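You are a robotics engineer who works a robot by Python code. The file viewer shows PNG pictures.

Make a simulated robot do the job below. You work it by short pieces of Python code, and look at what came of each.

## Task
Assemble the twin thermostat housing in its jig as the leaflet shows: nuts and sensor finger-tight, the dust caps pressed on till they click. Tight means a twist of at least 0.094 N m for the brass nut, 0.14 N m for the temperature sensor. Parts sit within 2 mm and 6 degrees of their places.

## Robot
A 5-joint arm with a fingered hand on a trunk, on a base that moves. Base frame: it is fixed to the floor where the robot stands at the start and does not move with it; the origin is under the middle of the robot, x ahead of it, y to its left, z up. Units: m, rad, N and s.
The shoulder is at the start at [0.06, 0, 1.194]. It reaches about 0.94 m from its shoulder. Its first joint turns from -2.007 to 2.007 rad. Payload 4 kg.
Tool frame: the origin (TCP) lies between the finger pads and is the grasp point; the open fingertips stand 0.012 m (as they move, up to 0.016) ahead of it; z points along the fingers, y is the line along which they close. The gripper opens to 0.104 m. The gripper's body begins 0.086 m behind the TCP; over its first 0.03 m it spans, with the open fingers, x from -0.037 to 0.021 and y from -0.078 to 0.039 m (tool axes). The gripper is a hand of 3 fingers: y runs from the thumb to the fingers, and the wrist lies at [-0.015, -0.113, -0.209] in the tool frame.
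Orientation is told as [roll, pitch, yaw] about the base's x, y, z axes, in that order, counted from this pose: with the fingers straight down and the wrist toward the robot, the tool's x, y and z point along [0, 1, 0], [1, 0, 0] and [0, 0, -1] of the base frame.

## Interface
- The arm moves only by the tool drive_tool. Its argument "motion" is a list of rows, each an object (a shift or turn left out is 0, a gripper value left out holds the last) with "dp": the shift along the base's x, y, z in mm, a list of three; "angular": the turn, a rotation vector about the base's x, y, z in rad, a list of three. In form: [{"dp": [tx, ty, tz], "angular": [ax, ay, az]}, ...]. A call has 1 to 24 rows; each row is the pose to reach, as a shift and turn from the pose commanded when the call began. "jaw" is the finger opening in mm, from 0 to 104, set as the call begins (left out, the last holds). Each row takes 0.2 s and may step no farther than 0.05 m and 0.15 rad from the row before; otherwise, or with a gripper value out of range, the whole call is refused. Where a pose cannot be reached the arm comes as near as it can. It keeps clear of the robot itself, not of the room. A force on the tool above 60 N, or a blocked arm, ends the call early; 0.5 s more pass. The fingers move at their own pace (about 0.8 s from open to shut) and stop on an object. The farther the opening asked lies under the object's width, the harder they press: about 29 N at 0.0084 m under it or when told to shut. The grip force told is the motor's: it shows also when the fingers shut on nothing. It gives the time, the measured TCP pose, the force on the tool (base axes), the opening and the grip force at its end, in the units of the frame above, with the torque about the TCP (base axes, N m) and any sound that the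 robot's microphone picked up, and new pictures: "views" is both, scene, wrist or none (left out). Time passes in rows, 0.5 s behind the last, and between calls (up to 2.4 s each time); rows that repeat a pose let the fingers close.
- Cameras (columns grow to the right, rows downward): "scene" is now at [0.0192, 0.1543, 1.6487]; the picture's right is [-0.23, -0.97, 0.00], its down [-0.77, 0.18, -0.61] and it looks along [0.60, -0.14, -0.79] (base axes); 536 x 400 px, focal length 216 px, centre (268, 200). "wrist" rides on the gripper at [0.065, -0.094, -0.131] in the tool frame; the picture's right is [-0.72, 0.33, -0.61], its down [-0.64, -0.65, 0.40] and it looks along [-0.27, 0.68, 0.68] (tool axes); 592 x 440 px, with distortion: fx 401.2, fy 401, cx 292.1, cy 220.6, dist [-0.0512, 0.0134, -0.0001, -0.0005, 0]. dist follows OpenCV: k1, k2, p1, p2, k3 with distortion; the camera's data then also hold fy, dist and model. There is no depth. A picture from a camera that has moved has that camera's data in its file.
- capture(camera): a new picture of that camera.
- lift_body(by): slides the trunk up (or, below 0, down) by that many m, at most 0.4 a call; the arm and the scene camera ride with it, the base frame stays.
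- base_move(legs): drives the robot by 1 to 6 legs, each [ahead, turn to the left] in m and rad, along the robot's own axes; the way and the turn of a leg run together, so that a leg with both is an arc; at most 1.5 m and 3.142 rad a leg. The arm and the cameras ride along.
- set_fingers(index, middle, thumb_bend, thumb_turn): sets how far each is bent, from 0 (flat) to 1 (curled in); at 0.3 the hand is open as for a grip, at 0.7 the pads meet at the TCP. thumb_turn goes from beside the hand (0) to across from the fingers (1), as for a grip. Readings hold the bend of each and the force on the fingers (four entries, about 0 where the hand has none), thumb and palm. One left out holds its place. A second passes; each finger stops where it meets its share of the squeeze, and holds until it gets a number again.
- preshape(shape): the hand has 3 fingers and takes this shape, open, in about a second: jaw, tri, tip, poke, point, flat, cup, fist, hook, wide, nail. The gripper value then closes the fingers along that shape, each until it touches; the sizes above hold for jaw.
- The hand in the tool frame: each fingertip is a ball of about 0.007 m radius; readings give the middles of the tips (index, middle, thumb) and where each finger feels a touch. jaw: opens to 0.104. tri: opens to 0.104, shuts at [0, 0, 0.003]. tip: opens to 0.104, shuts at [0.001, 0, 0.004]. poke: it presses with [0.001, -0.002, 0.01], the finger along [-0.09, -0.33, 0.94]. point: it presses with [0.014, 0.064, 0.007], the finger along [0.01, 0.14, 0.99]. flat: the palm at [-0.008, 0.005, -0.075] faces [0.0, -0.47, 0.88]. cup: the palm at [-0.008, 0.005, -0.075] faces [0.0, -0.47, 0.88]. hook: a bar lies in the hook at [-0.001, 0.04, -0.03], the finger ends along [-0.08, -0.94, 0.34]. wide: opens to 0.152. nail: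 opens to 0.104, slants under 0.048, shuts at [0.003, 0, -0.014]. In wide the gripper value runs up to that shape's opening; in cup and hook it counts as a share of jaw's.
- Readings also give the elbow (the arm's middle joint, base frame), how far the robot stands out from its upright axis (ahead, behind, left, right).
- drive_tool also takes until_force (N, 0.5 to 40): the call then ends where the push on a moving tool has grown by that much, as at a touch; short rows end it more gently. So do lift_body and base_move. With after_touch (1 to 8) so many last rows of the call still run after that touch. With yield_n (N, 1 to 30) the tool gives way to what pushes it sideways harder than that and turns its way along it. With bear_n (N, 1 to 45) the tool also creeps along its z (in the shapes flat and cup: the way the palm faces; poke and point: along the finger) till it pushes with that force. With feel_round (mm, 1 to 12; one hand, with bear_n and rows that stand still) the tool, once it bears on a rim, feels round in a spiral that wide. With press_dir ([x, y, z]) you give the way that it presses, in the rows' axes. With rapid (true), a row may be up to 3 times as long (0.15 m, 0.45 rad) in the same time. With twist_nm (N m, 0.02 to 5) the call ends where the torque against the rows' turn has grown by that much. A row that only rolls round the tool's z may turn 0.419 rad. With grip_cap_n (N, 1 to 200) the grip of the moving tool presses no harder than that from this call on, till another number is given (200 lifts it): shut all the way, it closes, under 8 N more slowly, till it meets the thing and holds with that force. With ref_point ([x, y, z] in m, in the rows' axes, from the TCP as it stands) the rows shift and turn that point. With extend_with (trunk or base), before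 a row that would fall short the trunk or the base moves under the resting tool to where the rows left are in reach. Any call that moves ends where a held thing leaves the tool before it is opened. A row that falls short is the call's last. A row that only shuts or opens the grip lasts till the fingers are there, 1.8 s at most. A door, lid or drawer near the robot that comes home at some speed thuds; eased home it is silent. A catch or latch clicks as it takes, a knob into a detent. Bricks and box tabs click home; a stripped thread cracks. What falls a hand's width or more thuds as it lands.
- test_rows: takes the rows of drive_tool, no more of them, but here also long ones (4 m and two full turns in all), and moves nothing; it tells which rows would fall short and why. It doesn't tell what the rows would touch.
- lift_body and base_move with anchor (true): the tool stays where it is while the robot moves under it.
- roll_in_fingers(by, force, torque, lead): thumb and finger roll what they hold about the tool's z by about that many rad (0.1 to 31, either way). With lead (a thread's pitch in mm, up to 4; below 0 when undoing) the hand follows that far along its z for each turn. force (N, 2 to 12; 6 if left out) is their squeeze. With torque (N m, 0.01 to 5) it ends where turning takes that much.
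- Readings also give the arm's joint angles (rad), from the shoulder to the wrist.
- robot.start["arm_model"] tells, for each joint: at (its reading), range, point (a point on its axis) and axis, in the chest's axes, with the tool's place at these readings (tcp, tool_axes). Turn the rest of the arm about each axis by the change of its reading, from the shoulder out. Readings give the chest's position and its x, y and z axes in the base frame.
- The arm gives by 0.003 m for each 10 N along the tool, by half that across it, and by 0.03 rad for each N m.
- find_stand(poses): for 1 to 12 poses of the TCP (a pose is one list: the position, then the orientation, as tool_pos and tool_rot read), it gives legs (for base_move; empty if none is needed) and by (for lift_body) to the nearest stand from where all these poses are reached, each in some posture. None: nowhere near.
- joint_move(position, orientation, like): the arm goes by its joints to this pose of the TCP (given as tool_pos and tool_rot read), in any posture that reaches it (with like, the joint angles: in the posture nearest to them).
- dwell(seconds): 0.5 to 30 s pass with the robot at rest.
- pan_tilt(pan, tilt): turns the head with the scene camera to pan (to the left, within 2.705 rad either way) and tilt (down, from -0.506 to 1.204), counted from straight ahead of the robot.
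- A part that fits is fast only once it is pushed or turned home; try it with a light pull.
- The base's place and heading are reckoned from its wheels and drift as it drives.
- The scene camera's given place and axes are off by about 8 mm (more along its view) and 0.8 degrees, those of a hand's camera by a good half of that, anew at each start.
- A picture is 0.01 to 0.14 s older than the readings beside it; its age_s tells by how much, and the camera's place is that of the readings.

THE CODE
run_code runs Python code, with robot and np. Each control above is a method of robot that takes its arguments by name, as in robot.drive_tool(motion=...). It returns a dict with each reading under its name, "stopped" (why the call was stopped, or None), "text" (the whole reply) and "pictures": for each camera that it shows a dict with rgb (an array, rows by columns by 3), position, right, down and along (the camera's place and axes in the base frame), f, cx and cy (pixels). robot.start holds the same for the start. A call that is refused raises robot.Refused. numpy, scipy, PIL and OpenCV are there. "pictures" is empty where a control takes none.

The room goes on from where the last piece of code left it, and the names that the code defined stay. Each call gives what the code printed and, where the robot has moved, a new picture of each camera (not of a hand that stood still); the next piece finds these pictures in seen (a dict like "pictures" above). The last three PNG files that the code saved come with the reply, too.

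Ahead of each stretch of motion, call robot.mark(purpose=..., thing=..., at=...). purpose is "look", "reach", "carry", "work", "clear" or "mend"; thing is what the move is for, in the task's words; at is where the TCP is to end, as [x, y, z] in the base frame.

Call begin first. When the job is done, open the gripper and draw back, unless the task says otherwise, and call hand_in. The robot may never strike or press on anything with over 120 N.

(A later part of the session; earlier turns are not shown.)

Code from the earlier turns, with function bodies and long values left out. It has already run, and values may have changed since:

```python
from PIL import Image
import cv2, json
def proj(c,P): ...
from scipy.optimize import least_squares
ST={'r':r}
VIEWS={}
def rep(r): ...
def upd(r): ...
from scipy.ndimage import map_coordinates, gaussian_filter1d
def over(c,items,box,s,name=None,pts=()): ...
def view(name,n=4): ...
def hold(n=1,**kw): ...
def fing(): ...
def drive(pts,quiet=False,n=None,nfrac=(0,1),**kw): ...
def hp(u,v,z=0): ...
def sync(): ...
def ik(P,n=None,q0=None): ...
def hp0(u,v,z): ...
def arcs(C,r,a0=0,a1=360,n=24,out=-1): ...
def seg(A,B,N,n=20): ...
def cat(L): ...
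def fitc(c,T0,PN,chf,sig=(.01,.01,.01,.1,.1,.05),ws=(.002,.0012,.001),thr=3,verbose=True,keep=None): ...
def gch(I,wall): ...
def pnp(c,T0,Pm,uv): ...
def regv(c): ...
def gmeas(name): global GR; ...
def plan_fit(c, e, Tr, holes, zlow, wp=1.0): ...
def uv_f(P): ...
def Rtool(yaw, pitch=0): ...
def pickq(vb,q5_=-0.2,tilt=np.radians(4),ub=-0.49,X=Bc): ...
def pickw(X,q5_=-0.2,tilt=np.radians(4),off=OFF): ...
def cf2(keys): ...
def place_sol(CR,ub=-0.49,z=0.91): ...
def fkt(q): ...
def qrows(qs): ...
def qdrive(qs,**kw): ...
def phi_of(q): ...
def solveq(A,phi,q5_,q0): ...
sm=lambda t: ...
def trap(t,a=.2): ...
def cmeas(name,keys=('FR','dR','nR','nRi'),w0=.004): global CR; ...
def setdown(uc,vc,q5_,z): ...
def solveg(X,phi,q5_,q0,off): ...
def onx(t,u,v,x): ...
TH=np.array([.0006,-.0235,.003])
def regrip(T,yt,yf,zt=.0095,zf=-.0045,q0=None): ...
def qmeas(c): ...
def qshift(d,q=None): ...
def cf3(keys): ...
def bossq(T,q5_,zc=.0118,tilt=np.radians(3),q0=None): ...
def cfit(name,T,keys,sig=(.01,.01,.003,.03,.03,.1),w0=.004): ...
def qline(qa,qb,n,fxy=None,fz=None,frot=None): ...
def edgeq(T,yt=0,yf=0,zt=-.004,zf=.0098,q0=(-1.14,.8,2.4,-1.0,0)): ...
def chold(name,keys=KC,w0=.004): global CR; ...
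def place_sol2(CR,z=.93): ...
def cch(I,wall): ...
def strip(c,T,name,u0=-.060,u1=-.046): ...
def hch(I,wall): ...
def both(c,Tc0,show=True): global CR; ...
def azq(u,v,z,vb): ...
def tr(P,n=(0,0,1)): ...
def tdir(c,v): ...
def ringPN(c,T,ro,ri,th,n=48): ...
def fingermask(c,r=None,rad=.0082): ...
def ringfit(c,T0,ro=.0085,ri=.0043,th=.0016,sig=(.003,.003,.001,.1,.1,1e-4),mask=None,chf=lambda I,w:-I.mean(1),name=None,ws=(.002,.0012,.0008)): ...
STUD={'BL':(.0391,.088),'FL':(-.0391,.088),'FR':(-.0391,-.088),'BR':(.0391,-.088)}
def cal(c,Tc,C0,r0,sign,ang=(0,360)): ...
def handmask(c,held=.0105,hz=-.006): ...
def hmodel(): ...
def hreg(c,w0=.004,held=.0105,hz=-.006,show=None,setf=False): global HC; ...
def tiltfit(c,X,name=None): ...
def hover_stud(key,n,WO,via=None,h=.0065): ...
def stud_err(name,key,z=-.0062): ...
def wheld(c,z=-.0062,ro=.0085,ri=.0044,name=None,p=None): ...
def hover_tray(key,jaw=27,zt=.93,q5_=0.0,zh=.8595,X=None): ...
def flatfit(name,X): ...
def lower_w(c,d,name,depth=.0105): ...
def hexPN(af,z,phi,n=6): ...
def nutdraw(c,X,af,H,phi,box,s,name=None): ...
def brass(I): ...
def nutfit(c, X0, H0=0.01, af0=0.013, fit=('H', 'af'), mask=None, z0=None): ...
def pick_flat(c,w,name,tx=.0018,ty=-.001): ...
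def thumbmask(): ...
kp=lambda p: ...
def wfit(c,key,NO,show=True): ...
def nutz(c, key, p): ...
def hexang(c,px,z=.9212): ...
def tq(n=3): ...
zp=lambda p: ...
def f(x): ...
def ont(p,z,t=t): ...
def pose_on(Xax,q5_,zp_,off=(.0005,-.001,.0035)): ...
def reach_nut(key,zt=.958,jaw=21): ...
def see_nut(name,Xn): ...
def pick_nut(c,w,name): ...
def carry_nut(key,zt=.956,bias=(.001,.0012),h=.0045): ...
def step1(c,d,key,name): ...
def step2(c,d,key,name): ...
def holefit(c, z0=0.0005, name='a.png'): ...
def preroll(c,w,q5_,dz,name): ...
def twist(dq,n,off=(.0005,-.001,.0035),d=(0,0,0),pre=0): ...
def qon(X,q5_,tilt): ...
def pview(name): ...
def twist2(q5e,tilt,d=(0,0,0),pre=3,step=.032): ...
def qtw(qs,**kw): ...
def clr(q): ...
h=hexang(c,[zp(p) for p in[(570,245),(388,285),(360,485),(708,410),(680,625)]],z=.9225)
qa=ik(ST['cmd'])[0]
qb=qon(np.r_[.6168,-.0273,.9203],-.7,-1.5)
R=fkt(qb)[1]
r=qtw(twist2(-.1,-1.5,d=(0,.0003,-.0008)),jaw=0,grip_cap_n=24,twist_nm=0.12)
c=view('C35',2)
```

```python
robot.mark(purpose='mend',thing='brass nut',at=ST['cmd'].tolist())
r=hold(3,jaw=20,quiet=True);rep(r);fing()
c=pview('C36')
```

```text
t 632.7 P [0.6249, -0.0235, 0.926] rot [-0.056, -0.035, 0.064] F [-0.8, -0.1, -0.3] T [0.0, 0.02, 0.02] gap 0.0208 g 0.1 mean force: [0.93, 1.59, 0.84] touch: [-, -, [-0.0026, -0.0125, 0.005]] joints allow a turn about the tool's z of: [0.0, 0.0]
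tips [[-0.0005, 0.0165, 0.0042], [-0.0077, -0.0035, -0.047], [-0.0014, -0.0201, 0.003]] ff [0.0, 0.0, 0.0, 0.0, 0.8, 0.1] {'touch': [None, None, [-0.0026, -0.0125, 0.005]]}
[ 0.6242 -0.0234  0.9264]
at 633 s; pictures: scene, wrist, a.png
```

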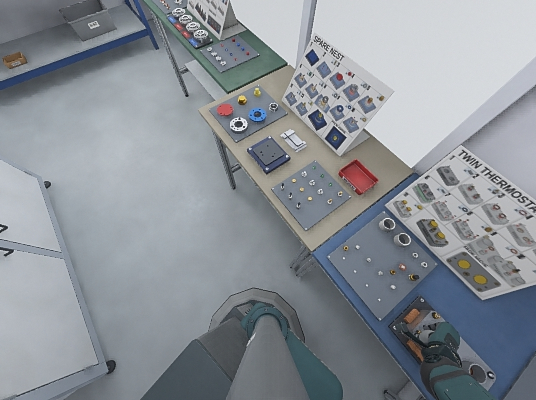

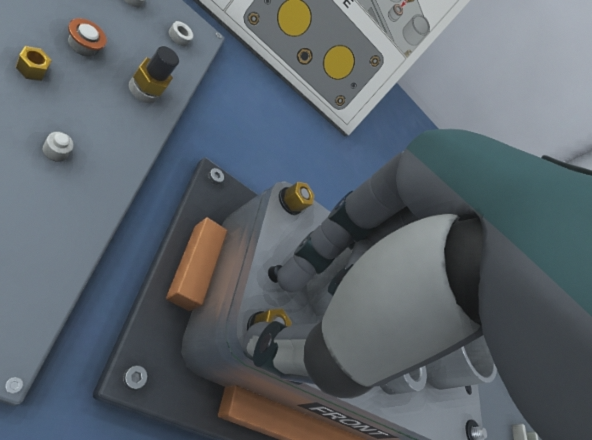

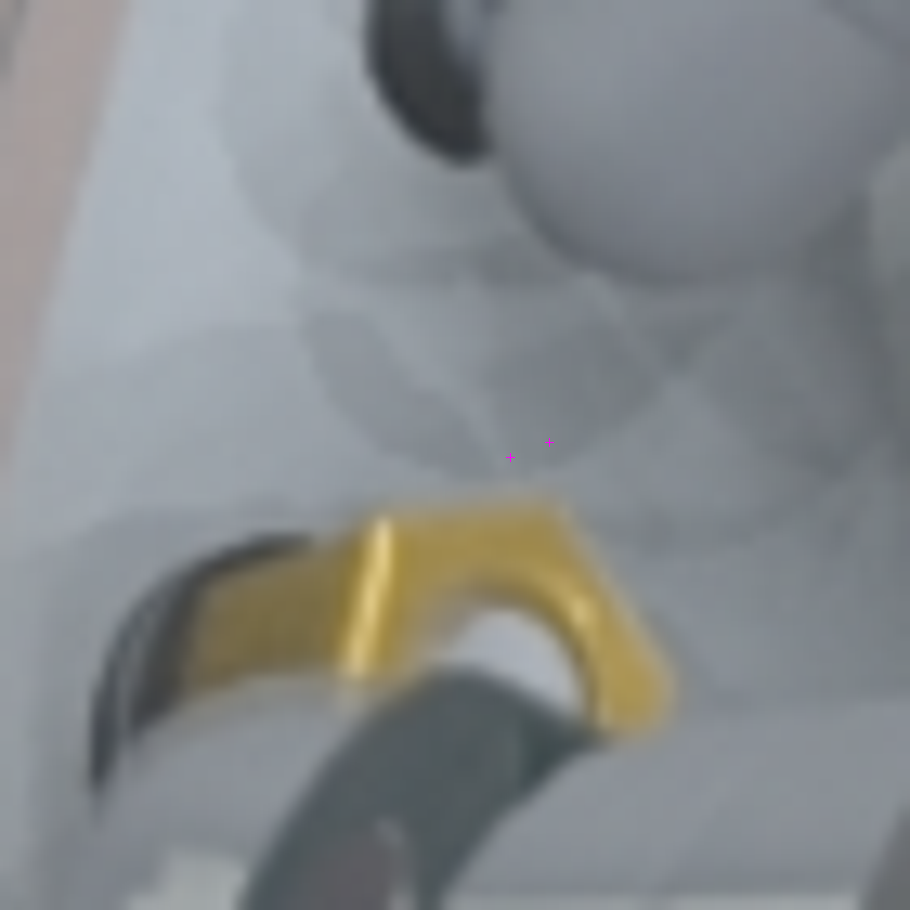

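```python
sync()
print(hexang(c,[zp(p) for p in[(372,515),(560,500),(680,690)]],z=.9225))
print(hexang(VIEWS['C35'],[zp(p) for p in[(435,540),(397,650),(515,848),(700,822)]],z=.9225))
print(regv(c),regv(VIEWS['C33']))
```

```text
(array([ 0.6163, -0.0277]), np.float64(14.2), np.float64(0.008), np.float64(0.0002))
(array([ 0.6154, -0.0271]), np.float64(18.2), np.float64(0.0067), np.float64(0.0013))
[((0.0667, 0.1179), array([0.7122, 0.0292, 0.8635])), ((-0.0658, 0.1179), array([ 0.5844, -0.0057,  0.8635]))] [((0.0667, 0.1179), array([0.7119, 0.0298, 0.8635])), ((-0.0658, 0.1179), array([ 0.584 , -0.0052,  0.8635]))]
at 633 s; pictures: none, as the robot has not moved
```

```python
qa=ik(ST['cmd'])[0];qb=qon(np.r_[.6170,-.0278,.9200],-.72,-1.5)
robot.mark(purpose='work',thing='brass nut',at=fkt(qb)[0].tolist())
r=qdrive(qline(qa,qb,7,fxy=lambda s:min(1,2.5*s),frot=lambda s:s));fing()
c=pview('C37')
```

```text
t 635.3 P [0.6095, -0.0287, 0.9212] rot [-0.507, -0.025, 0.584] F [1.0, 1.0, 3.7] T [0.0, -0.07, -0.02] gap 0.0195 g 0.1 touch: [[0.0027, 0.0165, 0.0105], -, -] joints allow a turn about the tool's z of: [0.0, 0.0]
   q [-1.115  0.625  2.304 -0.606 -0.726] want [-1.119  0.626  2.279 -0.581 -0.72 ]
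tips [[0.0009, 0.016, 0.0037], [-0.0077, -0.0035, -0.047], [-0.0004, -0.0176, 0.0026]] ff [7.2, 0.1, 0.0, 0.0, 0.1, 0.0] {'touch': [[0.0027, 0.0165, 0.0105], None, None]}
[ 0.6093 -0.0285  0.9223]
at 636 s; pictures: scene, wrist, a.png
```

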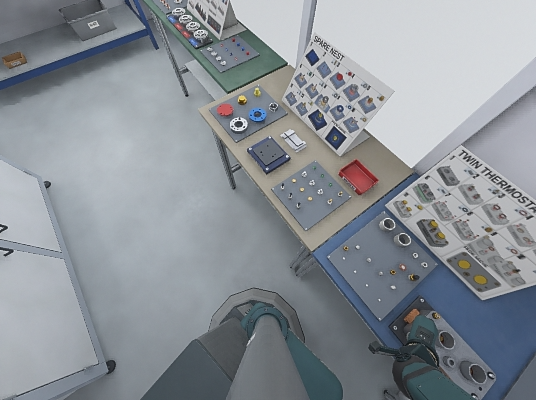

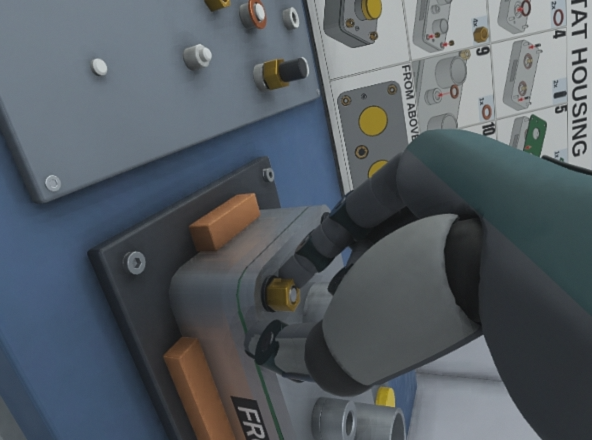

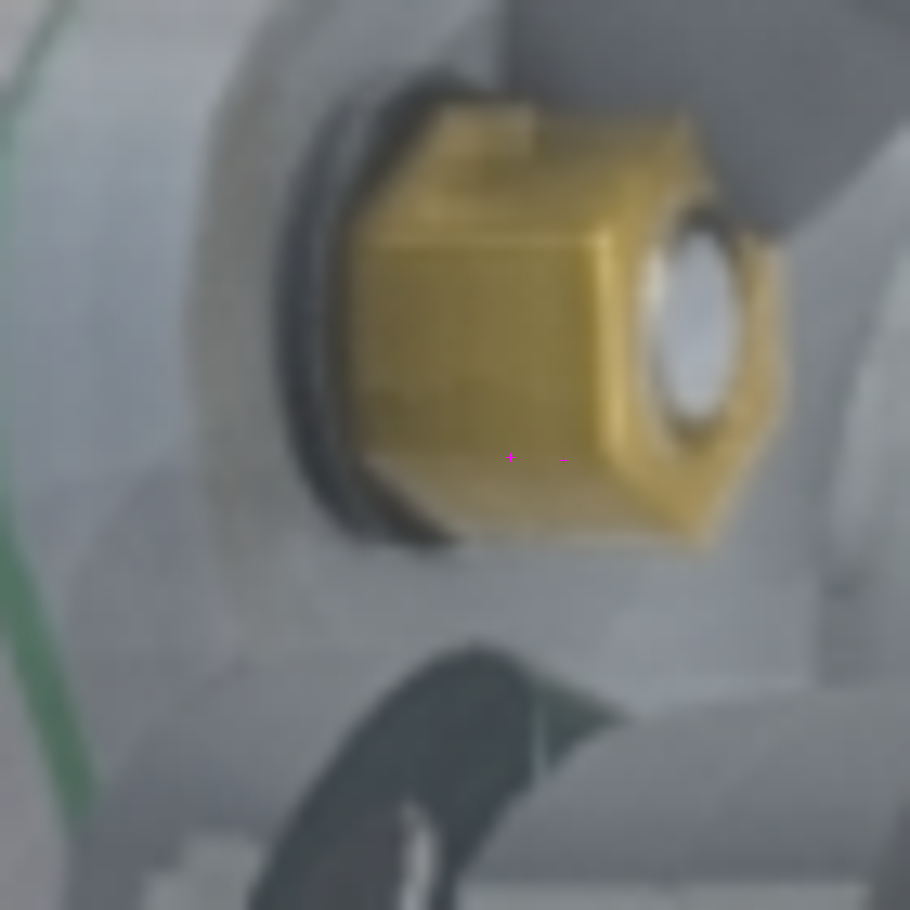

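```python
pc=fkt(qon(np.r_[.6168,-.0270,.9195],-.1,-1.5))[0];off=fkt(qa)[0]-pc;print('offset',off)
robot.mark(purpose='mend',thing='brass nut',at=ST['cmd'].tolist())
qb0=qshift(-off,qb);p_,R_=fkt(qb0);ST['cmd']=p_;ST['n']=R_.T@[0,0,-1.]
r=qdrive(qline(qb0,qb,3,fz=lambda s:min(1,2*s)));fing()
c=pview('C38')
```

```text
offset [0.0075 0.0042 0.0051]
t 637.1 P [0.6173, -0.0264, 0.9249] rot [-0.5, -0.024, 0.585] F [0.7, -0.1, -0.4] T [0.02, 0.0, -0.01] gap 0.0202 g 0.0 joints allow a turn about the tool's z of: [0.0, 0.0]
   q [-1.119  0.618  2.281 -0.574 -0.721] want [-1.119  0.626  2.279 -0.581 -0.72 ]
tips [[-0.0003, 0.0166, 0.0043], [-0.0095, -0.0041, -0.0472], [-0.0004, -0.0176, 0.0026]] ff [0.0, 0.1, 0.0, 0.0, 0.0, 0.1] {}
[ 0.6172 -0.0265  0.9261]
at 638 s; pictures: scene, wrist, a.png
```

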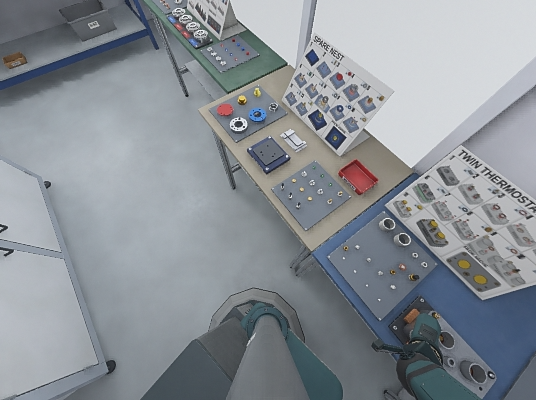

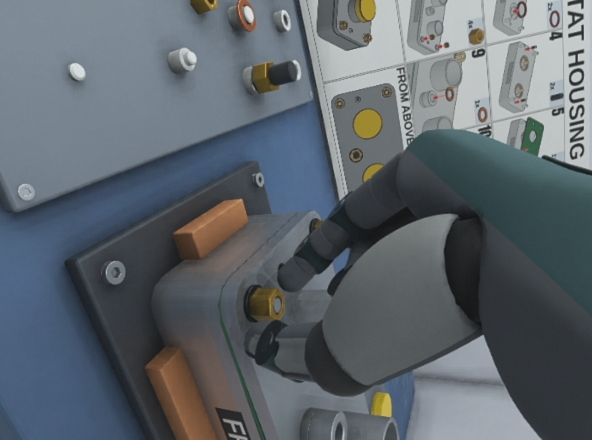

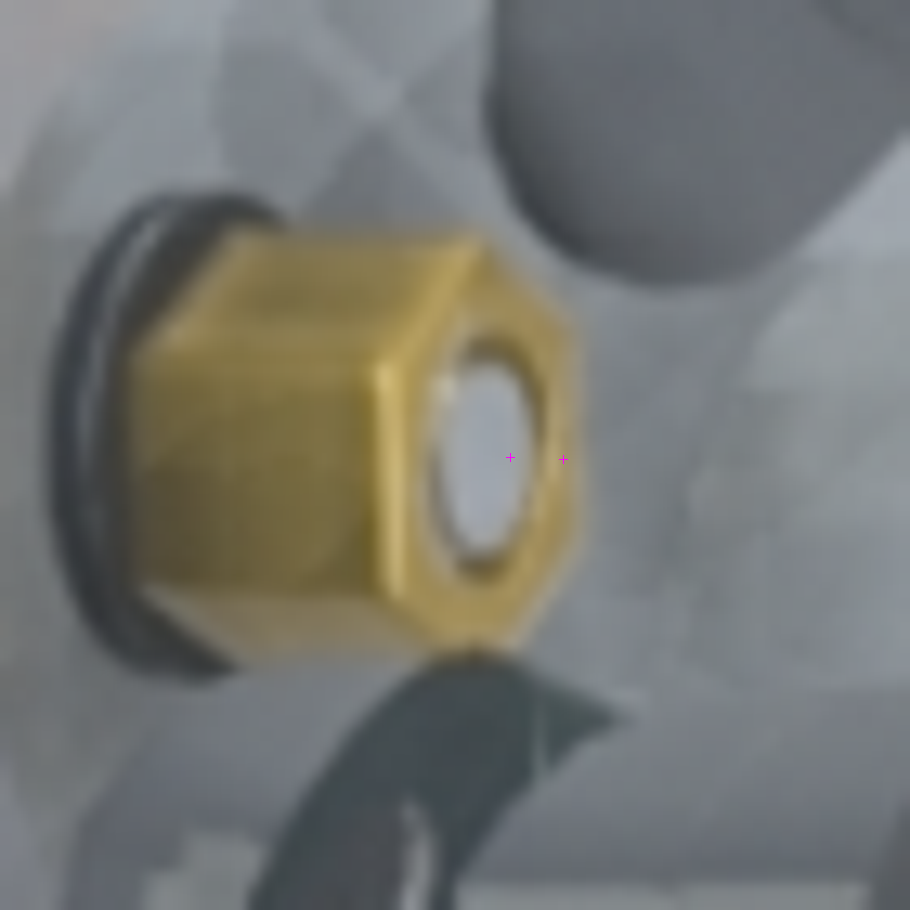

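```python
robot.mark(purpose='work',thing='brass nut',at=ST['cmd'].tolist())
q=ik(ST['cmd'])[0];dd=tdir(c,[0,-.0006,0])+[0,0,-.0027]
r=qdrive([qshift(dd*.6,q),qshift(dd,q)]);fing()
r=qtw(twist2(-.56,-1.5,d=(0,0,0)),jaw=0,grip_cap_n=24,twist_nm=0.125)
tq(2)
c=view('C39',2);holefit(c)
```

```text
t 639.0 P [0.6156, -0.0272, 0.9216] rot [-0.502, -0.023, 0.586] F [-0.3, 0.5, -0.2] T [0.02, 0.01, 0.01] gap 0.0202 g 0.1 joints allow a turn about the tool's z of: [0.0, 0.0]
   q [-1.121  0.627  2.281 -0.583 -0.721] want [-1.118  0.634  2.278 -0.588 -0.72 ]
tips [[-0.0003, 0.0166, 0.0043], [-0.0095, -0.0041, -0.0472], [-0.0004, -0.0176, 0.0026]] ff [0.0, 0.0, 0.0, 0.0, 0.0, 0.1] {}
t 641.8 P [0.6184, -0.0248, 0.9256] rot [-0.377, -0.03, 0.46] F [1.1, 2.5, 6.8] T [0.06, -0.02, 0.05] gap 0.0058 g 23.8 touch: [[0.002, 0.0051, 0.0081], -, [0.0008, -0.0094, 0.0095]] joints allow a turn about the tool's z of: [0.0, 0.0]
tips [[0.0011, 0.0045, 0.0022], [-0.0089, -0.0035, -0.0592], [-0.001, -0.0062, 0.0002]] ff [23.2, 0.1, 0.0, 0.0, 19.9, 0.0] {'touch': [[0.002, 0.0051, 0.0081], None, [0.0008, -0.0094, 0.0095]]}
   q [-1.11   0.607  2.243 -0.471 -0.564]
torques [[0.0, -0.04, 0.07], [0.0, 0.01, 0.04]] mean [ 0.    -0.015  0.055] ['mean force: [1.27, 2.65, 6.17]']
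at 643 s; pictures: scene, wrist, a.png
```

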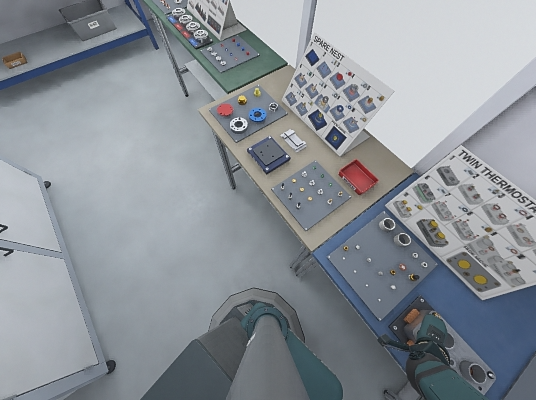

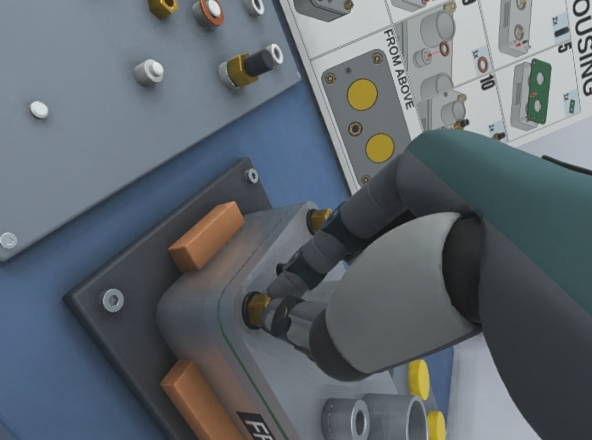

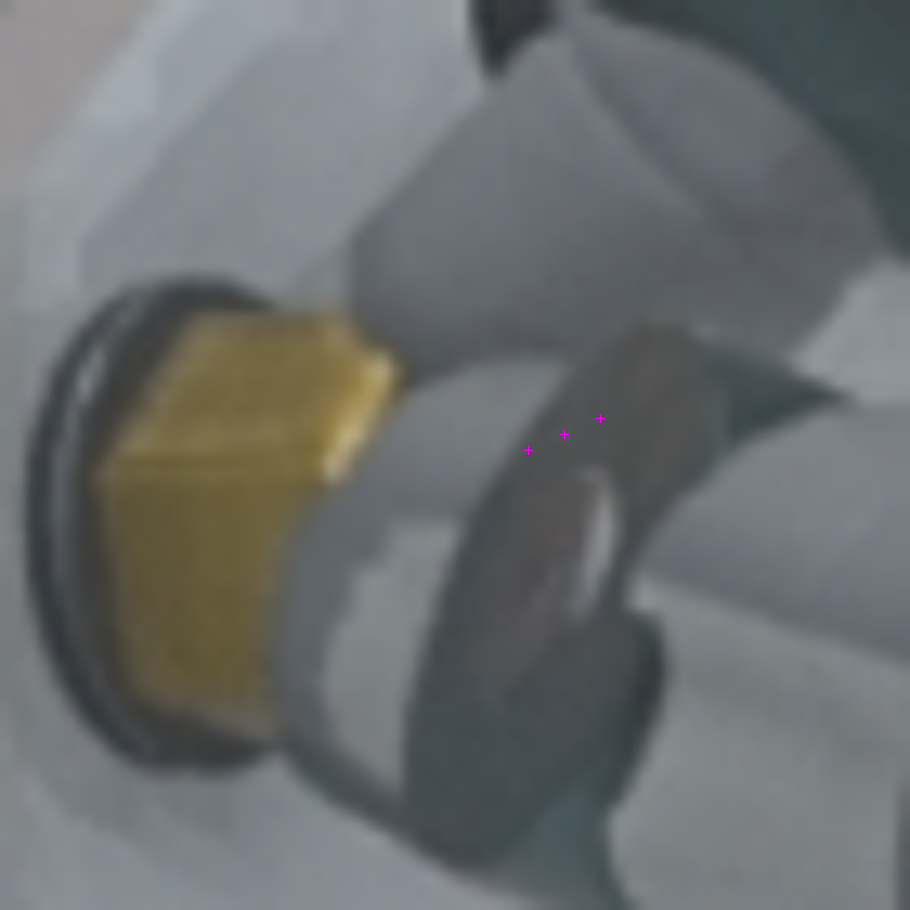

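```python
qa=ik(ST['cmd'])[0];qm=qshift([0,0,.002],qa);qb=qon(np.r_[.6170,-.0275,.9176],0,0)
r=qdrive([qm,qm]+qline(qm,qb,5,fz=lambda s:s*s),jaw=19);fing()
c=pview('C40')
```

```text
t 644.6 P [0.6184, -0.0272, 0.9225] rot [-0.003, 0.002, -0.022] F [0.8, 0.4, 2.3] T [0.02, -0.01, 0.02] gap 0.0184 g 0.0 touch: [[0.0044, 0.0188, 0.0136], -, -] joints allow a turn about the tool's z of: [0.0, 0.0]
   q [-1.065  0.609  2.178 -0.291 -0.007] want [-1.064  0.616  2.18  -0.3    0.   ]
tips [[0.0014, 0.0174, 0.0035], [-0.008, -0.0041, -0.0466], [-0.0001, -0.0179, 0.0029]] ff [2.6, 0.0, 0.0, 0.0, 0.0, 0.1] {'touch': [[0.0044, 0.0188, 0.0136], None, None]}
[ 0.6186 -0.0277  0.9231]
at 645 s; pictures: scene, wrist, a.png
```

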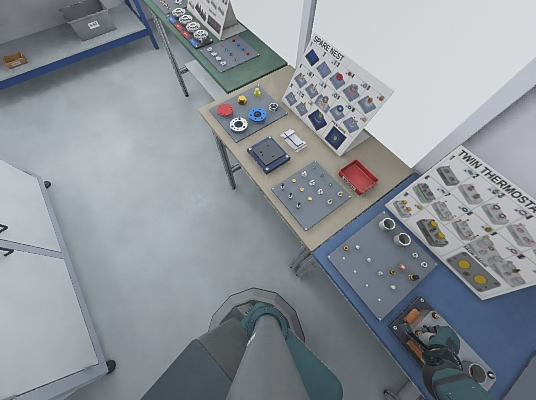

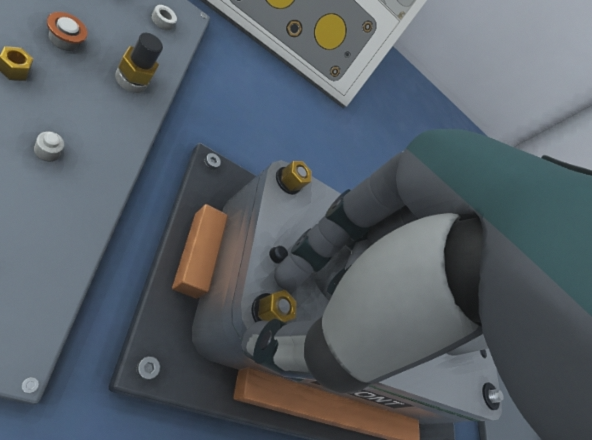

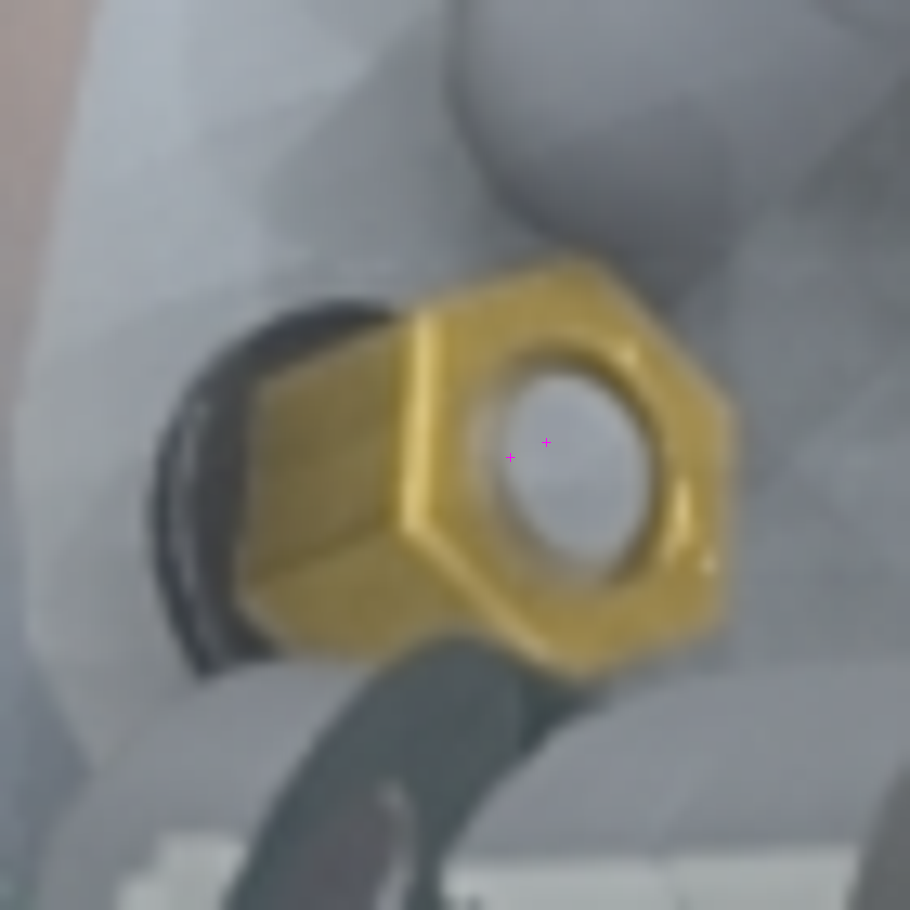

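```python
for k,px,z in(('C34',[(565,222),(455,342),(460,580),(660,320),(662,530)],.9228),('C37',[(690,115),(598,232),(600,465),(705,545),(782,420)],.9228),('C38',[(478,238),(376,358),(383,597),(578,325),(580,540)],.9228),('C40',[(588,255),(415,315),(402,530),(738,412),(722,622),(575,685)],.9225)):
    print(k,hexang(VIEWS[k],[zp(p) for p in px],z=z),VIEWS[k]['r']['tool_rot'])
ims=[over(VIEWS[k],[],(240,270,310,340),6) for k in('C32','C33','C40')];Image.fromarray(np.hstack(ims)).save('a.png')
```

```text
C34 (array([ 0.6164, -0.0265]), np.float64(15.6), np.float64(0.0077), np.float64(0.0005)) [-0.482, -0.026, 0.568]
C37 (array([ 0.6166, -0.0276]), np.float64(19.4), np.float64(0.0077), np.float64(0.0005)) [-0.507, -0.025, 0.584]
C38 (array([ 0.6159, -0.0275]), np.float64(18.6), np.float64(0.0076), np.float64(0.0004)) [-0.5, -0.024, 0.585]
C40 (array([ 0.6172, -0.0283]), np.float64(21.4), np.float64(0.0075), np.float64(0.0004)) [-0.003, 0.002, -0.022]
at 645 s; pictures: a.png
```

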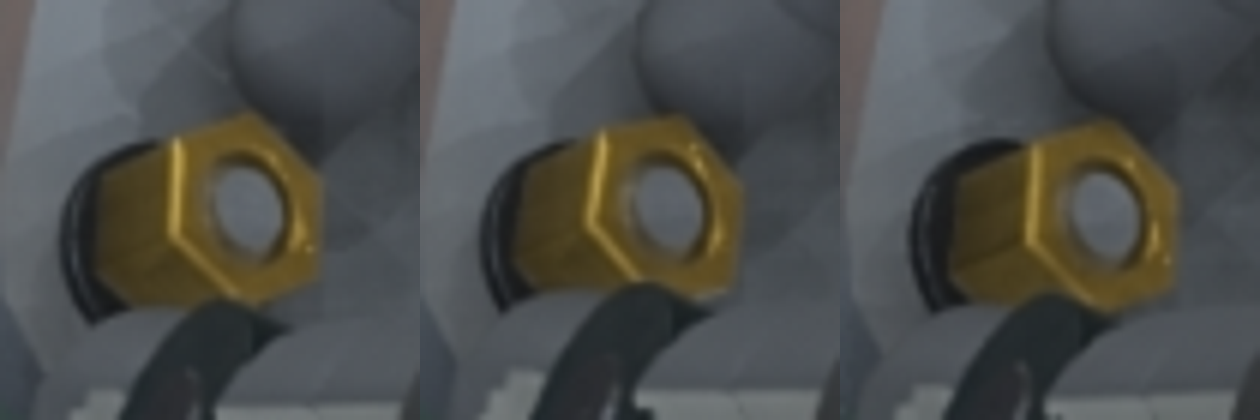

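```python
def rect_nut(c,key,z=.9222,s=22,hw=.014):
    C=hp(*STUD[key],0);n=int(2*hw*1000*s);gx=np.linspace(-hw,hw,n);GX,GY=np.meshgrid(gx,gx)
    P=np.stack([C[0]-GY,C[1]-GX,np.full_like(GX,z)],-1);uv=proj(c,P.reshape(-1,3)).reshape(n,n,2).astype(np.float32)
    a=cv2.remap(c['rgb'].astype(np.float32),uv[...,0],uv[...,1],cv2.INTER_CUBIC);return (255*np.clip(a/200,0,1)**.7).astype(np.uint8)
a=np.vstack([np.hstack([rect_nut(VIEWS[k],'BL',s=12) for k in ks]) for ks in(('C18','C19','C22','C25'),('C31','C33','C36','C40'))]);Image.fromarray(a).save('a.png')
```

```text
at 645 s; pictures: a.png
```

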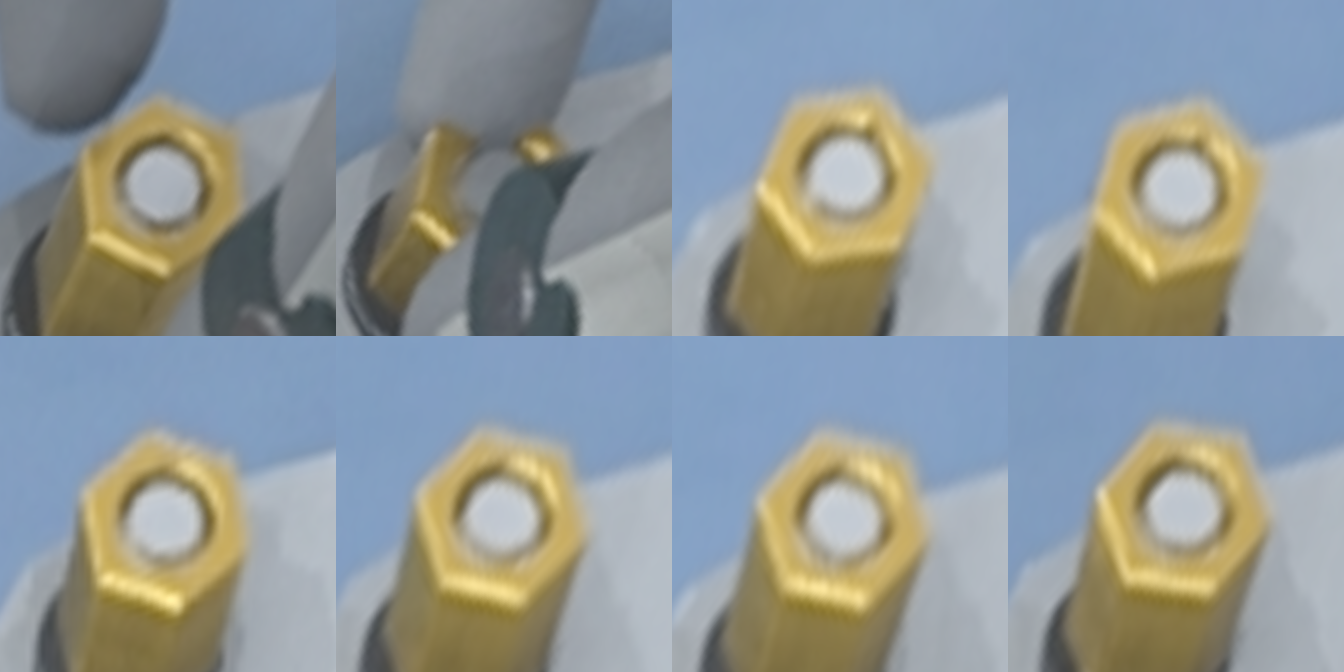

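```python
def autoang(c,key,z=.9222):
    X0=hp(*STUD[key],z-.9-.010)
    X,phi,H,af,box=nutfit(c,X0,fit=(),H0=.010,af0=.0128)
    return (np.degrees(phi)+30)%60,X
for k in('C22','C23','C24','C25','C26','C28','C30','C31','C32','C33','C35','C36','C40'):
    a_,X_=autoang(VIEWS[k],'BL');print(k,VIEWS[k]['r']['clock'],round(a_,1),X_.round(4))
ks=('C22','C23','C24','C25','C26','C28','C30','C31','C32','C33','C35','C36','C40','C16','C13')
a=np.vstack([np.hstack([rect_nut(VIEWS[k],'BL',s=10) for k in ks[i:i+5]]) for i in(0,5,10)]);Image.fromarray(a).save('a.png')
```

```text
C22 516.3 30.0 [ 0.6923 -0.0073  0.9122]
C23 517.1 30.0 [ 0.6921 -0.0072  0.9122]
C24 520.7 30.0 [ 0.6926 -0.007   0.9122]
C25 522.9 30.0 [ 0.6913 -0.0073  0.9122]
C26 584.0 10.0 [ 0.6917 -0.0073  0.9122]
C28 593.0 10.0 [ 0.6928 -0.0073  0.9122]
C30 601.7 10.0 [ 0.6925 -0.0074  0.9122]
C31 608.4 10.0 [ 0.6915 -0.0067  0.9122]
C32 612.7 10.0 [ 0.6927 -0.0069  0.9122]
C33 620.7 10.0 [ 0.692  -0.0068  0.9122]
C35 630.0 10.1 [ 0.6918 -0.0069  0.9122]
C36 632.7 10.0 [ 0.6917 -0.0072  0.9122]
C40 644.6 10.0 [ 0.6925 -0.0074  0.9122]
at 645 s; pictures: a.png
```

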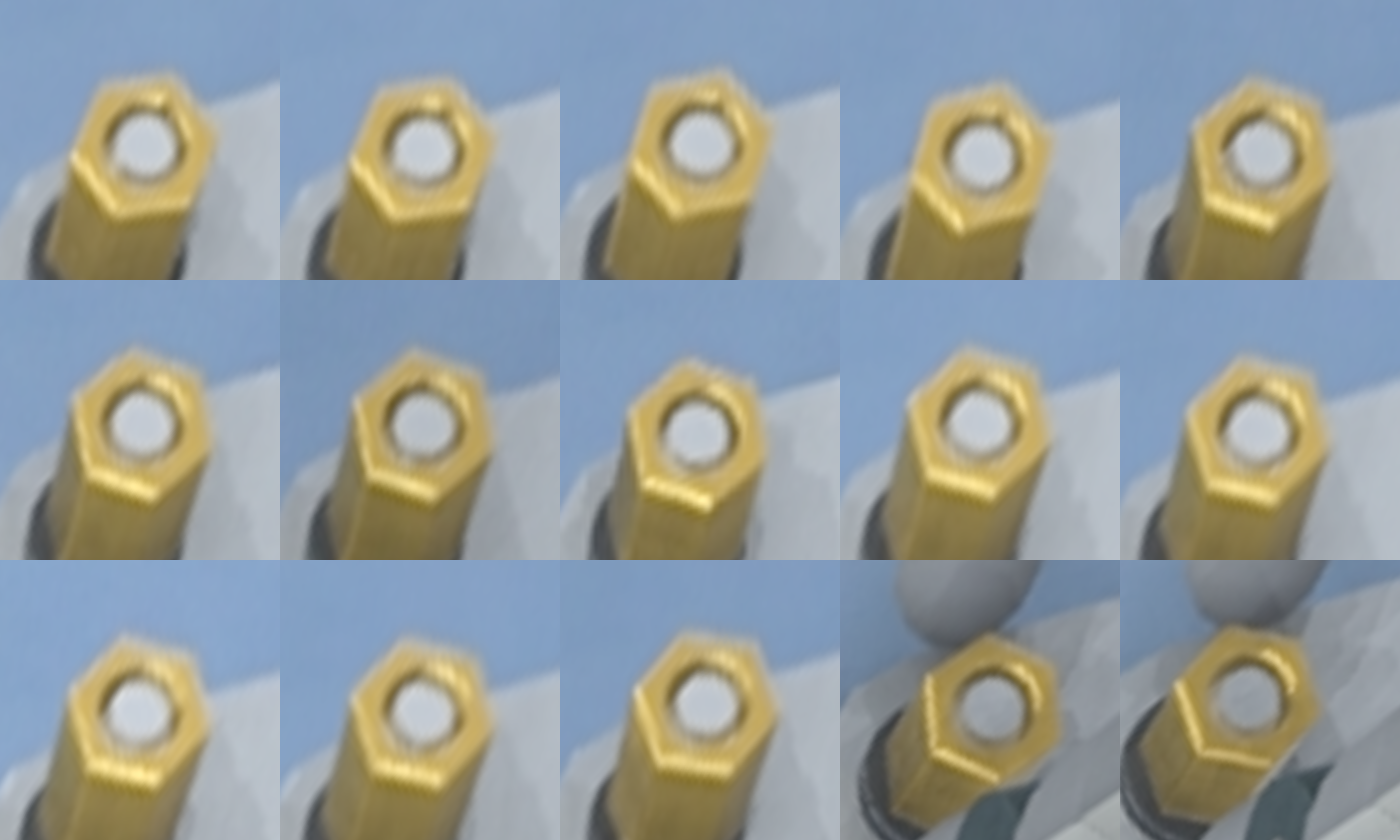

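```python
from scipy.ndimage import map_coordinates,gaussian_filter
from scipy.optimize import minimize
def hexfit(c,key,z=.9222,mask=None,R0=.0075,C=None,H=.010):
    I=c['rgb'];B=gaussian_filter(((I[...,0]+I[...,1])/2-I[...,2])/(I.sum(2)/3+20),.5)
    C=hp(*STUD[key],0)[:2] if C is None else C
    def sc(x):
        V=np.c_[x[:2]+R0*np.stack([np.cos(x[2]+np.arange(6)*np.pi/3),np.sin(x[2]+np.arange(6)*np.pi/3)],1),np.full(6,z)]
        uv=proj(c,np.r_[V,V-[0,0,H]]);h=cv2.convexHull(uv.astype(np.float32),returnPoints=False)[:,0];P=uv[h];cc=P.mean(0);o=[];w=[]
        for a,b in zip(P,np.roll(P,-1,0)):
            L=np.linalg.norm(b-a)
            if L<1e-3: continue
            n=np.array([b[1]-a[1],a[0]-b[0]])/L;n=-n if n@(cc-a)>0 else n;Q=a+(b-a)*np.linspace(.08,.92,9)[:,None]
            s=lambda Q:map_coordinates(B,[Q[:,1],Q[:,0]],order=1,mode='nearest')
            g=s(Q-.8*n)-s(Q+.8*n)
            if mask is not None: g=g*(1-mask[np.clip(Q[:,1].round().astype(int),0,439),np.clip(Q[:,0].round().astype(int),0,591)])
            o.append(g.mean()*L)
        return -np.sum(o)
    g=[(sc(np.r_[C+[dx,dy],0.3]),dx,dy) for dx in np.arange(-.003,.0031,.0006) for dy in np.arange(-.003,.0031,.0006)];_,dx,dy=min(g)
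    b=min((minimize(lambda y:sc(y*[.001,.001,.1]+np.r_[C,0]),[dx*1000,dy*1000,a0*10],method='Nelder-Mead',options=dict(initial_simplex=np.array([dx*1000,dy*1000,a0*10])+np.r_[np.zeros((1,3)),np.eye(3)*[.5,.5,1]],xatol=.01,fatol=1e-4)) for a0 in(0,.26,.52,.78)),key=lambda s:s.fun)
    return round(np.degrees(b.x[2]*.1)%60,1),(C+b.x[:2]*.001).round(4),round(-b.fun,1)
for k in('C22','C23','C24','C25','C26','C28','C30','C31','C32','C33','C35','C36','C40'):
    print(k,VIEWS[k]['r']['clock'],hexfit(VIEWS[k],'BL'))
for k in('C13','C16','C18'): print(k,VIEWS[k]['r']['clock'],hexfit(VIEWS[k],'BL'))
for k in('C27','C29','C32','C33','C34','C37','C38','C40'): print('FL',k,VIEWS[k]['r']['clock'],hexfit(VIEWS[k],'FL'))
```

```text
C22 516.3 (np.float64(41.4), array([ 0.6927, -0.0074]), np.float64(26.8))
C23 517.1 (np.float64(41.3), array([ 0.6923, -0.0072]), np.float64(27.0))
C24 520.7 (np.float64(42.5), array([ 0.6929, -0.0071]), np.float64(27.6))
C25 522.9 (np.float64(45.2), array([ 0.6916, -0.0072]), np.float64(27.7))
C26 584.0 (np.float64(5.1), array([ 0.692 , -0.0071]), np.float64(25.9))
C28 593.0 (np.float64(3.7), array([ 0.6929, -0.0072]), np.float64(25.3))
C30 601.7 (np.float64(5.5), array([ 0.6928, -0.0072]), np.float64(25.6))
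C31 608.4 (np.float64(6.5), array([ 0.6919, -0.0067]), np.float64(25.6))
C32 612.7 (np.float64(10.0), array([ 0.693 , -0.0069]), np.float64(25.8))
C33 620.7 (np.float64(14.1), array([ 0.6922, -0.0067]), np.float64(25.3))
C35 630.0 (np.float64(16.7), array([ 0.6921, -0.0068]), np.float64(25.2))
C36 632.7 (np.float64(19.0), array([ 0.692 , -0.0072]), np.float64(25.1))
C40 644.6 (np.float64(26.4), array([ 0.6929, -0.0075]), np.float64(25.9))
C13 463.0 (np.float64(20.4), array([ 0.6937, -0.0057]), np.float64(26.4))
C16 479.2 (np.float64(6.0), array([ 0.6925, -0.0082]), np.float64(22.3))
C18 495.1 (np.float64(4.2), array([ 0.6917, -0.0064]), np.float64(24.0))
FL C27 586.7 (np.float64(37.1), array([ 0.6165, -0.0264]), np.float64(20.9))
FL C29 595.3 (np.float64(58.1), array([ 0.6175, -0.027 ]), np.float64(22.3))
FL C32 612.7 (np.float64(19.8), array([ 0.6176, -0.0274]), np.float64(24.3))
FL C33 620.7 (np.float64(17.4), array([ 0.6172, -0.0272]), np.float64(22.0))
FL C34 623.4 (np.float64(38.1), array([ 0.6177, -0.0266]), np.float64(21.0))
FL C37 635.3 (np.float64(23.4), array([ 0.6177, -0.0278]), np.float64(18.5))
FL C38 637.1 (np.float64(28.7), array([ 0.6171, -0.0277]), np.float64(22.4))
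FL C40 644.6 (np.float64(18.7), array([ 0.6175, -0.0283]), np.float64(23.3))
at 645 s; pictures: none, as the robot has not moved
```

```python
c0=view('D0',8)
r=upd(robot.dwell(seconds=20));rep(r);fing()
c1=view('D1',8)
a=np.vstack([np.hstack([rect_nut(k,key,s=16) for k in(VIEWS['C40'],c0,c1)]) for key in('BL','FL')]);Image.fromarray(a).save('a.png')
```

```text
t 664.6 P [0.6176, -0.0273, 0.9206] rot [-0.005, 0.002, -0.018] F [-0.3, -0.9, 1.8] T [0.0, -0.02, -0.01] gap 0.0195 g 0.0 mean force: [-0.03, -0.13, 2.24] touch: [[0.0033, 0.0175, 0.012], -, -]
tips [[-0.0007, 0.0151, 0.0024], [-0.0084, -0.0026, -0.047], [-0.0001, -0.0179, 0.0029]] ff [1.2, 0.0, 0.0, 0.1, 0.0, 0.0] {'touch': [[0.0033, 0.0175, 0.012], None, None]}
at 665 s; pictures: scene, wrist, a.png
```

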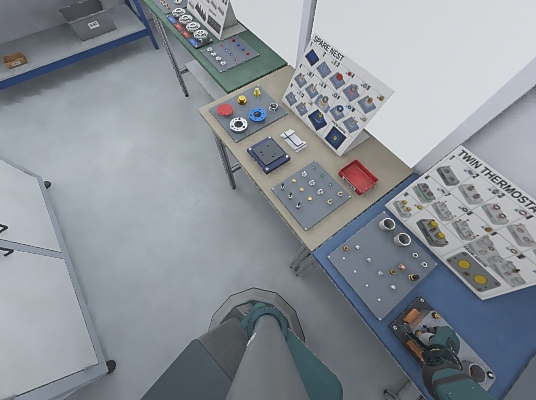

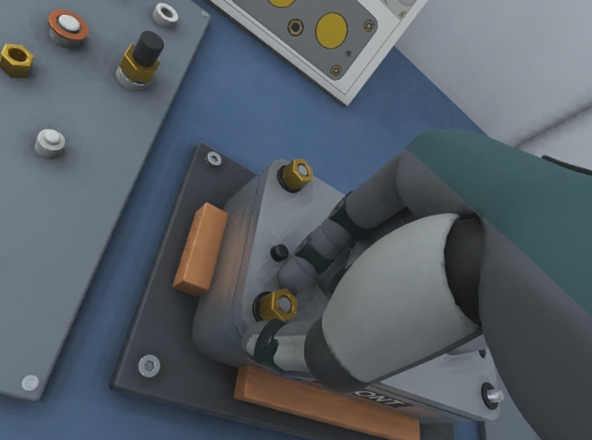

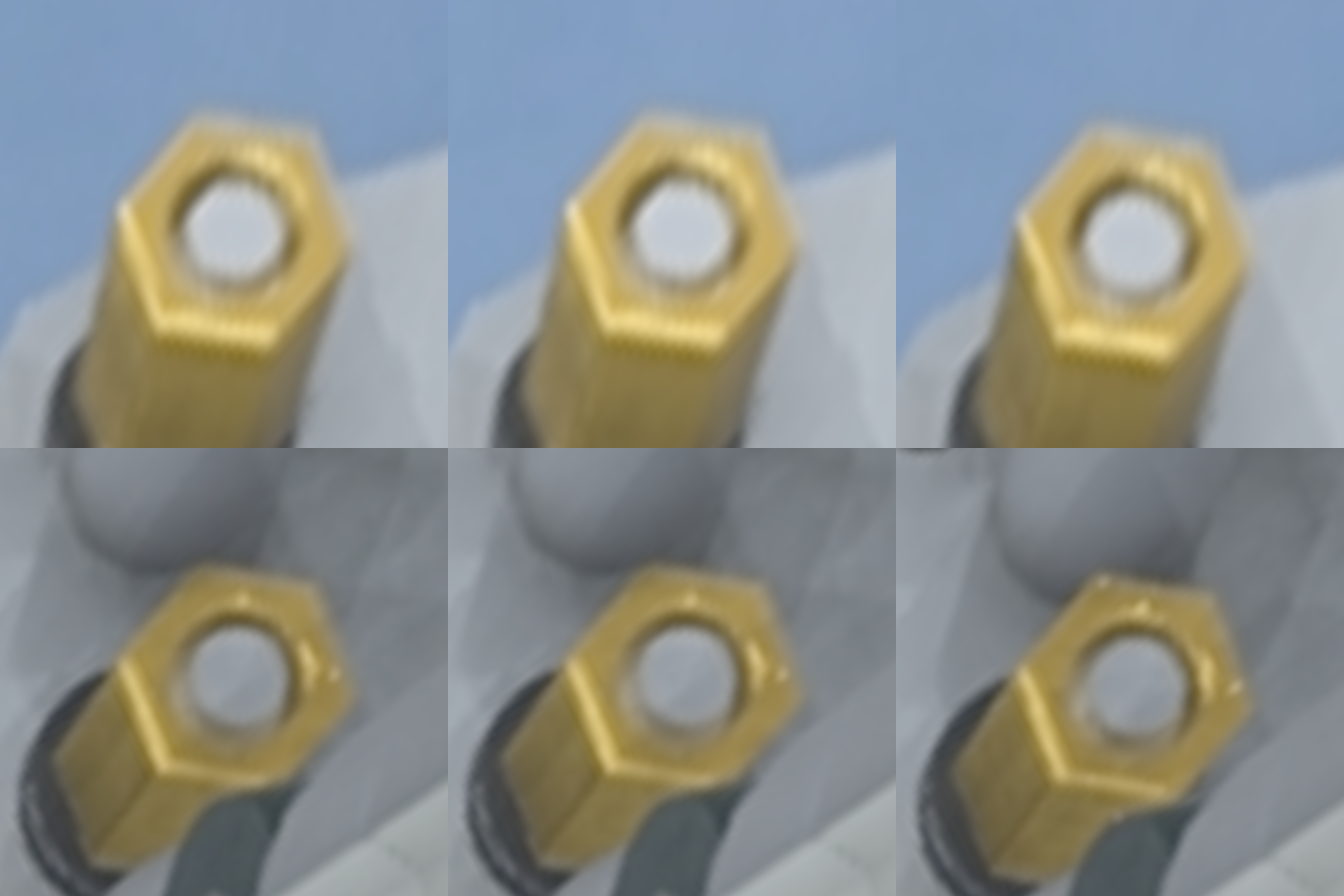

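```python
def topfit(c,key,z=.9222,s=16,hw=.014,ang=(-100,75),ret=False):
    C=hp(*STUD[key],0);n=int(2*hw*1000*s);gx=np.linspace(-hw,hw,n);GX,GY=np.meshgrid(gx,gx)
    P=np.stack([C[0]-GY,C[1]-GX,np.full_like(GX,z)],-1);uv=proj(c,P.reshape(-1,3)).reshape(n,n,2).astype(np.float32)
    I=cv2.remap(c['rgb'].astype(np.float32),uv[...,0],uv[...,1],cv2.INTER_CUBIC);B=((I[...,0]+I[...,1])/2-I[...,2])/(I.sum(2)/3+20)
    # stud top: grey disc inside brass
    best=max(((lambda cx,cy:np.mean(map_coordinates(B,[cy+5.2*s*np.sin(TH),cx+5.2*s*np.cos(TH)],order=1))-np.mean(map_coordinates(B,[cy+2.5*s*np.sin(TH),cx+2.5*s*np.cos(TH)],order=1)))(cx,cy),cx,cy) for cx in range(n//2-48,n//2+49,3) for cy in range(n//2-48,n//2+49,3))
    _,cx,cy=best;A=np.radians(np.arange(ang[0],ang[1],2.));rr=np.arange(5.3,8.8,.05)*s;E=[]
    for a_ in A:
        pr=map_coordinates(B,[cy-rr*np.cos(a_),cx-rr*np.sin(a_)],order=1);g=-gaussian_filter1d(pr,4,order=1);j=g.argmax();E.append([rr[j]*np.cos(a_)/s,rr[j]*np.sin(a_)/s])
    E=np.array(E)
    def f(x):
        N=np.stack([np.cos(x[2]+np.pi/6+np.arange(6)*np.pi/3),np.sin(x[2]+np.pi/6+np.arange(6)*np.pi/3)],1);return np.r_[((E-x[:2])@N.T).max(1)-x[3],.3*(x[3]-6.5)]
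    b=min((least_squares(f,[0,0,a0,6.5],loss='soft_l1',f_scale=.1) for a0 in(0,.35,.7)),key=lambda s:s.cost)
    return round(np.degrees(b.x[2])%60,1),round(b.x[3],2),round(np.median(np.abs(b.fun)),3)
TH=np.linspace(0,2*np.pi,24,endpoint=False)
for k in('C13','C16','C18','C22','C23','C24','C25','C26','C28','C30','C31','C32','C33','C35','C36','C40','D0','D1'):
    print(k,VIEWS[k]['r']['clock'],topfit(VIEWS[k],'BL'))
for k in('C27','C29','C32','C33','C34','C38','C40','D0','D1'): print('FL',k,VIEWS[k]['r']['clock'],topfit(VIEWS[k],'FL'))
```

```text
C13 463.0 (np.float64(17.9), np.float64(6.49), np.float64(0.119))
C16 479.2 (np.float64(5.2), np.float64(6.79), np.float64(0.105))
C18 495.1 (np.float64(4.1), np.float64(6.47), np.float64(0.1))
C22 516.3 (np.float64(36.3), np.float64(6.36), np.float64(0.137))
C23 517.1 (np.float64(33.7), np.float64(6.32), np.float64(0.124))
C24 520.7 (np.float64(39.4), np.float64(6.35), np.float64(0.137))
C25 522.9 (np.float64(41.9), np.float64(6.32), np.float64(0.176))
C26 584.0 (np.float64(5.6), np.float64(6.37), np.float64(0.17))
C28 593.0 (np.float64(13.4), np.float64(6.31), np.float64(0.122))
C30 601.7 (np.float64(11.5), np.float64(6.55), np.float64(0.07))
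C31 608.4 (np.float64(10.3), np.float64(6.3), np.float64(0.14))
C32 612.7 (np.float64(11.7), np.float64(6.4), np.float64(0.152))
C33 620.7 (np.float64(13.2), np.float64(6.42), np.float64(0.159))
C35 630.0 (np.float64(15.3), np.float64(6.22), np.float64(0.13))
C36 632.7 (np.float64(15.8), np.float64(6.11), np.float64(0.158))
C40 644.6 (np.float64(21.4), np.float64(6.42), np.float64(0.063))
D0 644.6 (np.float64(20.7), np.float64(6.38), np.float64(0.061))
D1 664.6 (np.float64(20.6), np.float64(6.29), np.float64(0.05))
FL C27 586.7 (np.float64(8.2), np.float64(6.47), np.float64(0.097))
FL C29 595.3 (np.float64(1.0), np.float64(6.69), np.float64(0.149))
FL C32 612.7 (np.float64(22.5), np.float64(6.46), np.float64(0.066))
FL C33 620.7 (np.float64(16.6), np.float64(6.56), np.float64(0.116))
FL C34 623.4 (np.float64(14.6), np.float64(5.7), np.float64(0.085))
FL C38 637.1 (np.float64(18.6), np.float64(5.84), np.float64(0.108))
FL C40 644.6 (np.float64(20.2), np.float64(6.63), np.float64(0.105))
FL D0 644.6 (np.float64(20.0), np.float64(6.63), np.float64(0.11))
FL D1 664.6 (np.float64(21.8), np.float64(6.53), np.float64(0.145))
at 665 s; pictures: none, as the robot has not moved
```

```python
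robot.mark(purpose='work',thing='brass nut',at=(ST['cmd']+[0,0,.0025]).tolist())
r=drive([ST['cmd']+[-.0003,0,.0025]]*2,quiet=True);rep(r);fing()
c0=view('D2');print(topfit(c0,'FL'),topfit(c0,'BL'))
r=upd(robot.roll_in_fingers(by=-.35,force=3));rep(r);fing()
c=pview('D3');print(topfit(c,'FL'),topfit(c,'BL'))
```

```text
t 665.2 P [0.6175, -0.0267, 0.9216] rot [-0.005, 0.004, -0.018] F [0.4, -0.6, 0.3] T [0.02, -0.01, -0.03] gap 0.0171 g 0.1 joints allow a turn about the tool's z of: [0.0, 0.0]
tips [[-0.001, 0.0165, 0.0042], [-0.0089, -0.0035, -0.047], [-0.0001, -0.0179, 0.0029]] ff [0.0, 0.0, 0.0, 0.1, 0.1, 0.0] {}
(np.float64(19.9), np.float64(6.5), np.float64(0.119)) (np.float64(18.8), np.float64(6.09), np.float64(0.085))
t 674.1 P [0.6173, -0.0268, 0.9221] rot [-0.005, 0.004, -0.018] F [0.5, -0.2, 0.0] T [0.01, 0.04, -0.02] gap 0.015 g 0.0 mean force: [0.99, -0.14, 0.04] fingers rolled: -0.192 strokes: 2 stopped: it turns too hard, or the strokes slip, at about 0.02 N m
tips [[0.0027, 0.0163, 0.0049], [-0.0087, -0.0023, -0.0466], [-0.0009, -0.0172, 0.0032]] ff [0.1, 0.0, 0.0, 0.0, 0.1, 0.0] {}
[ 0.6172 -0.0275  0.9239]
(np.float64(23.6), np.float64(6.54), np.float64(0.1)) (np.float64(21.2), np.float64(6.1), np.float64(0.121))
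at 674 s; pictures: scene, wrist, a.png
```

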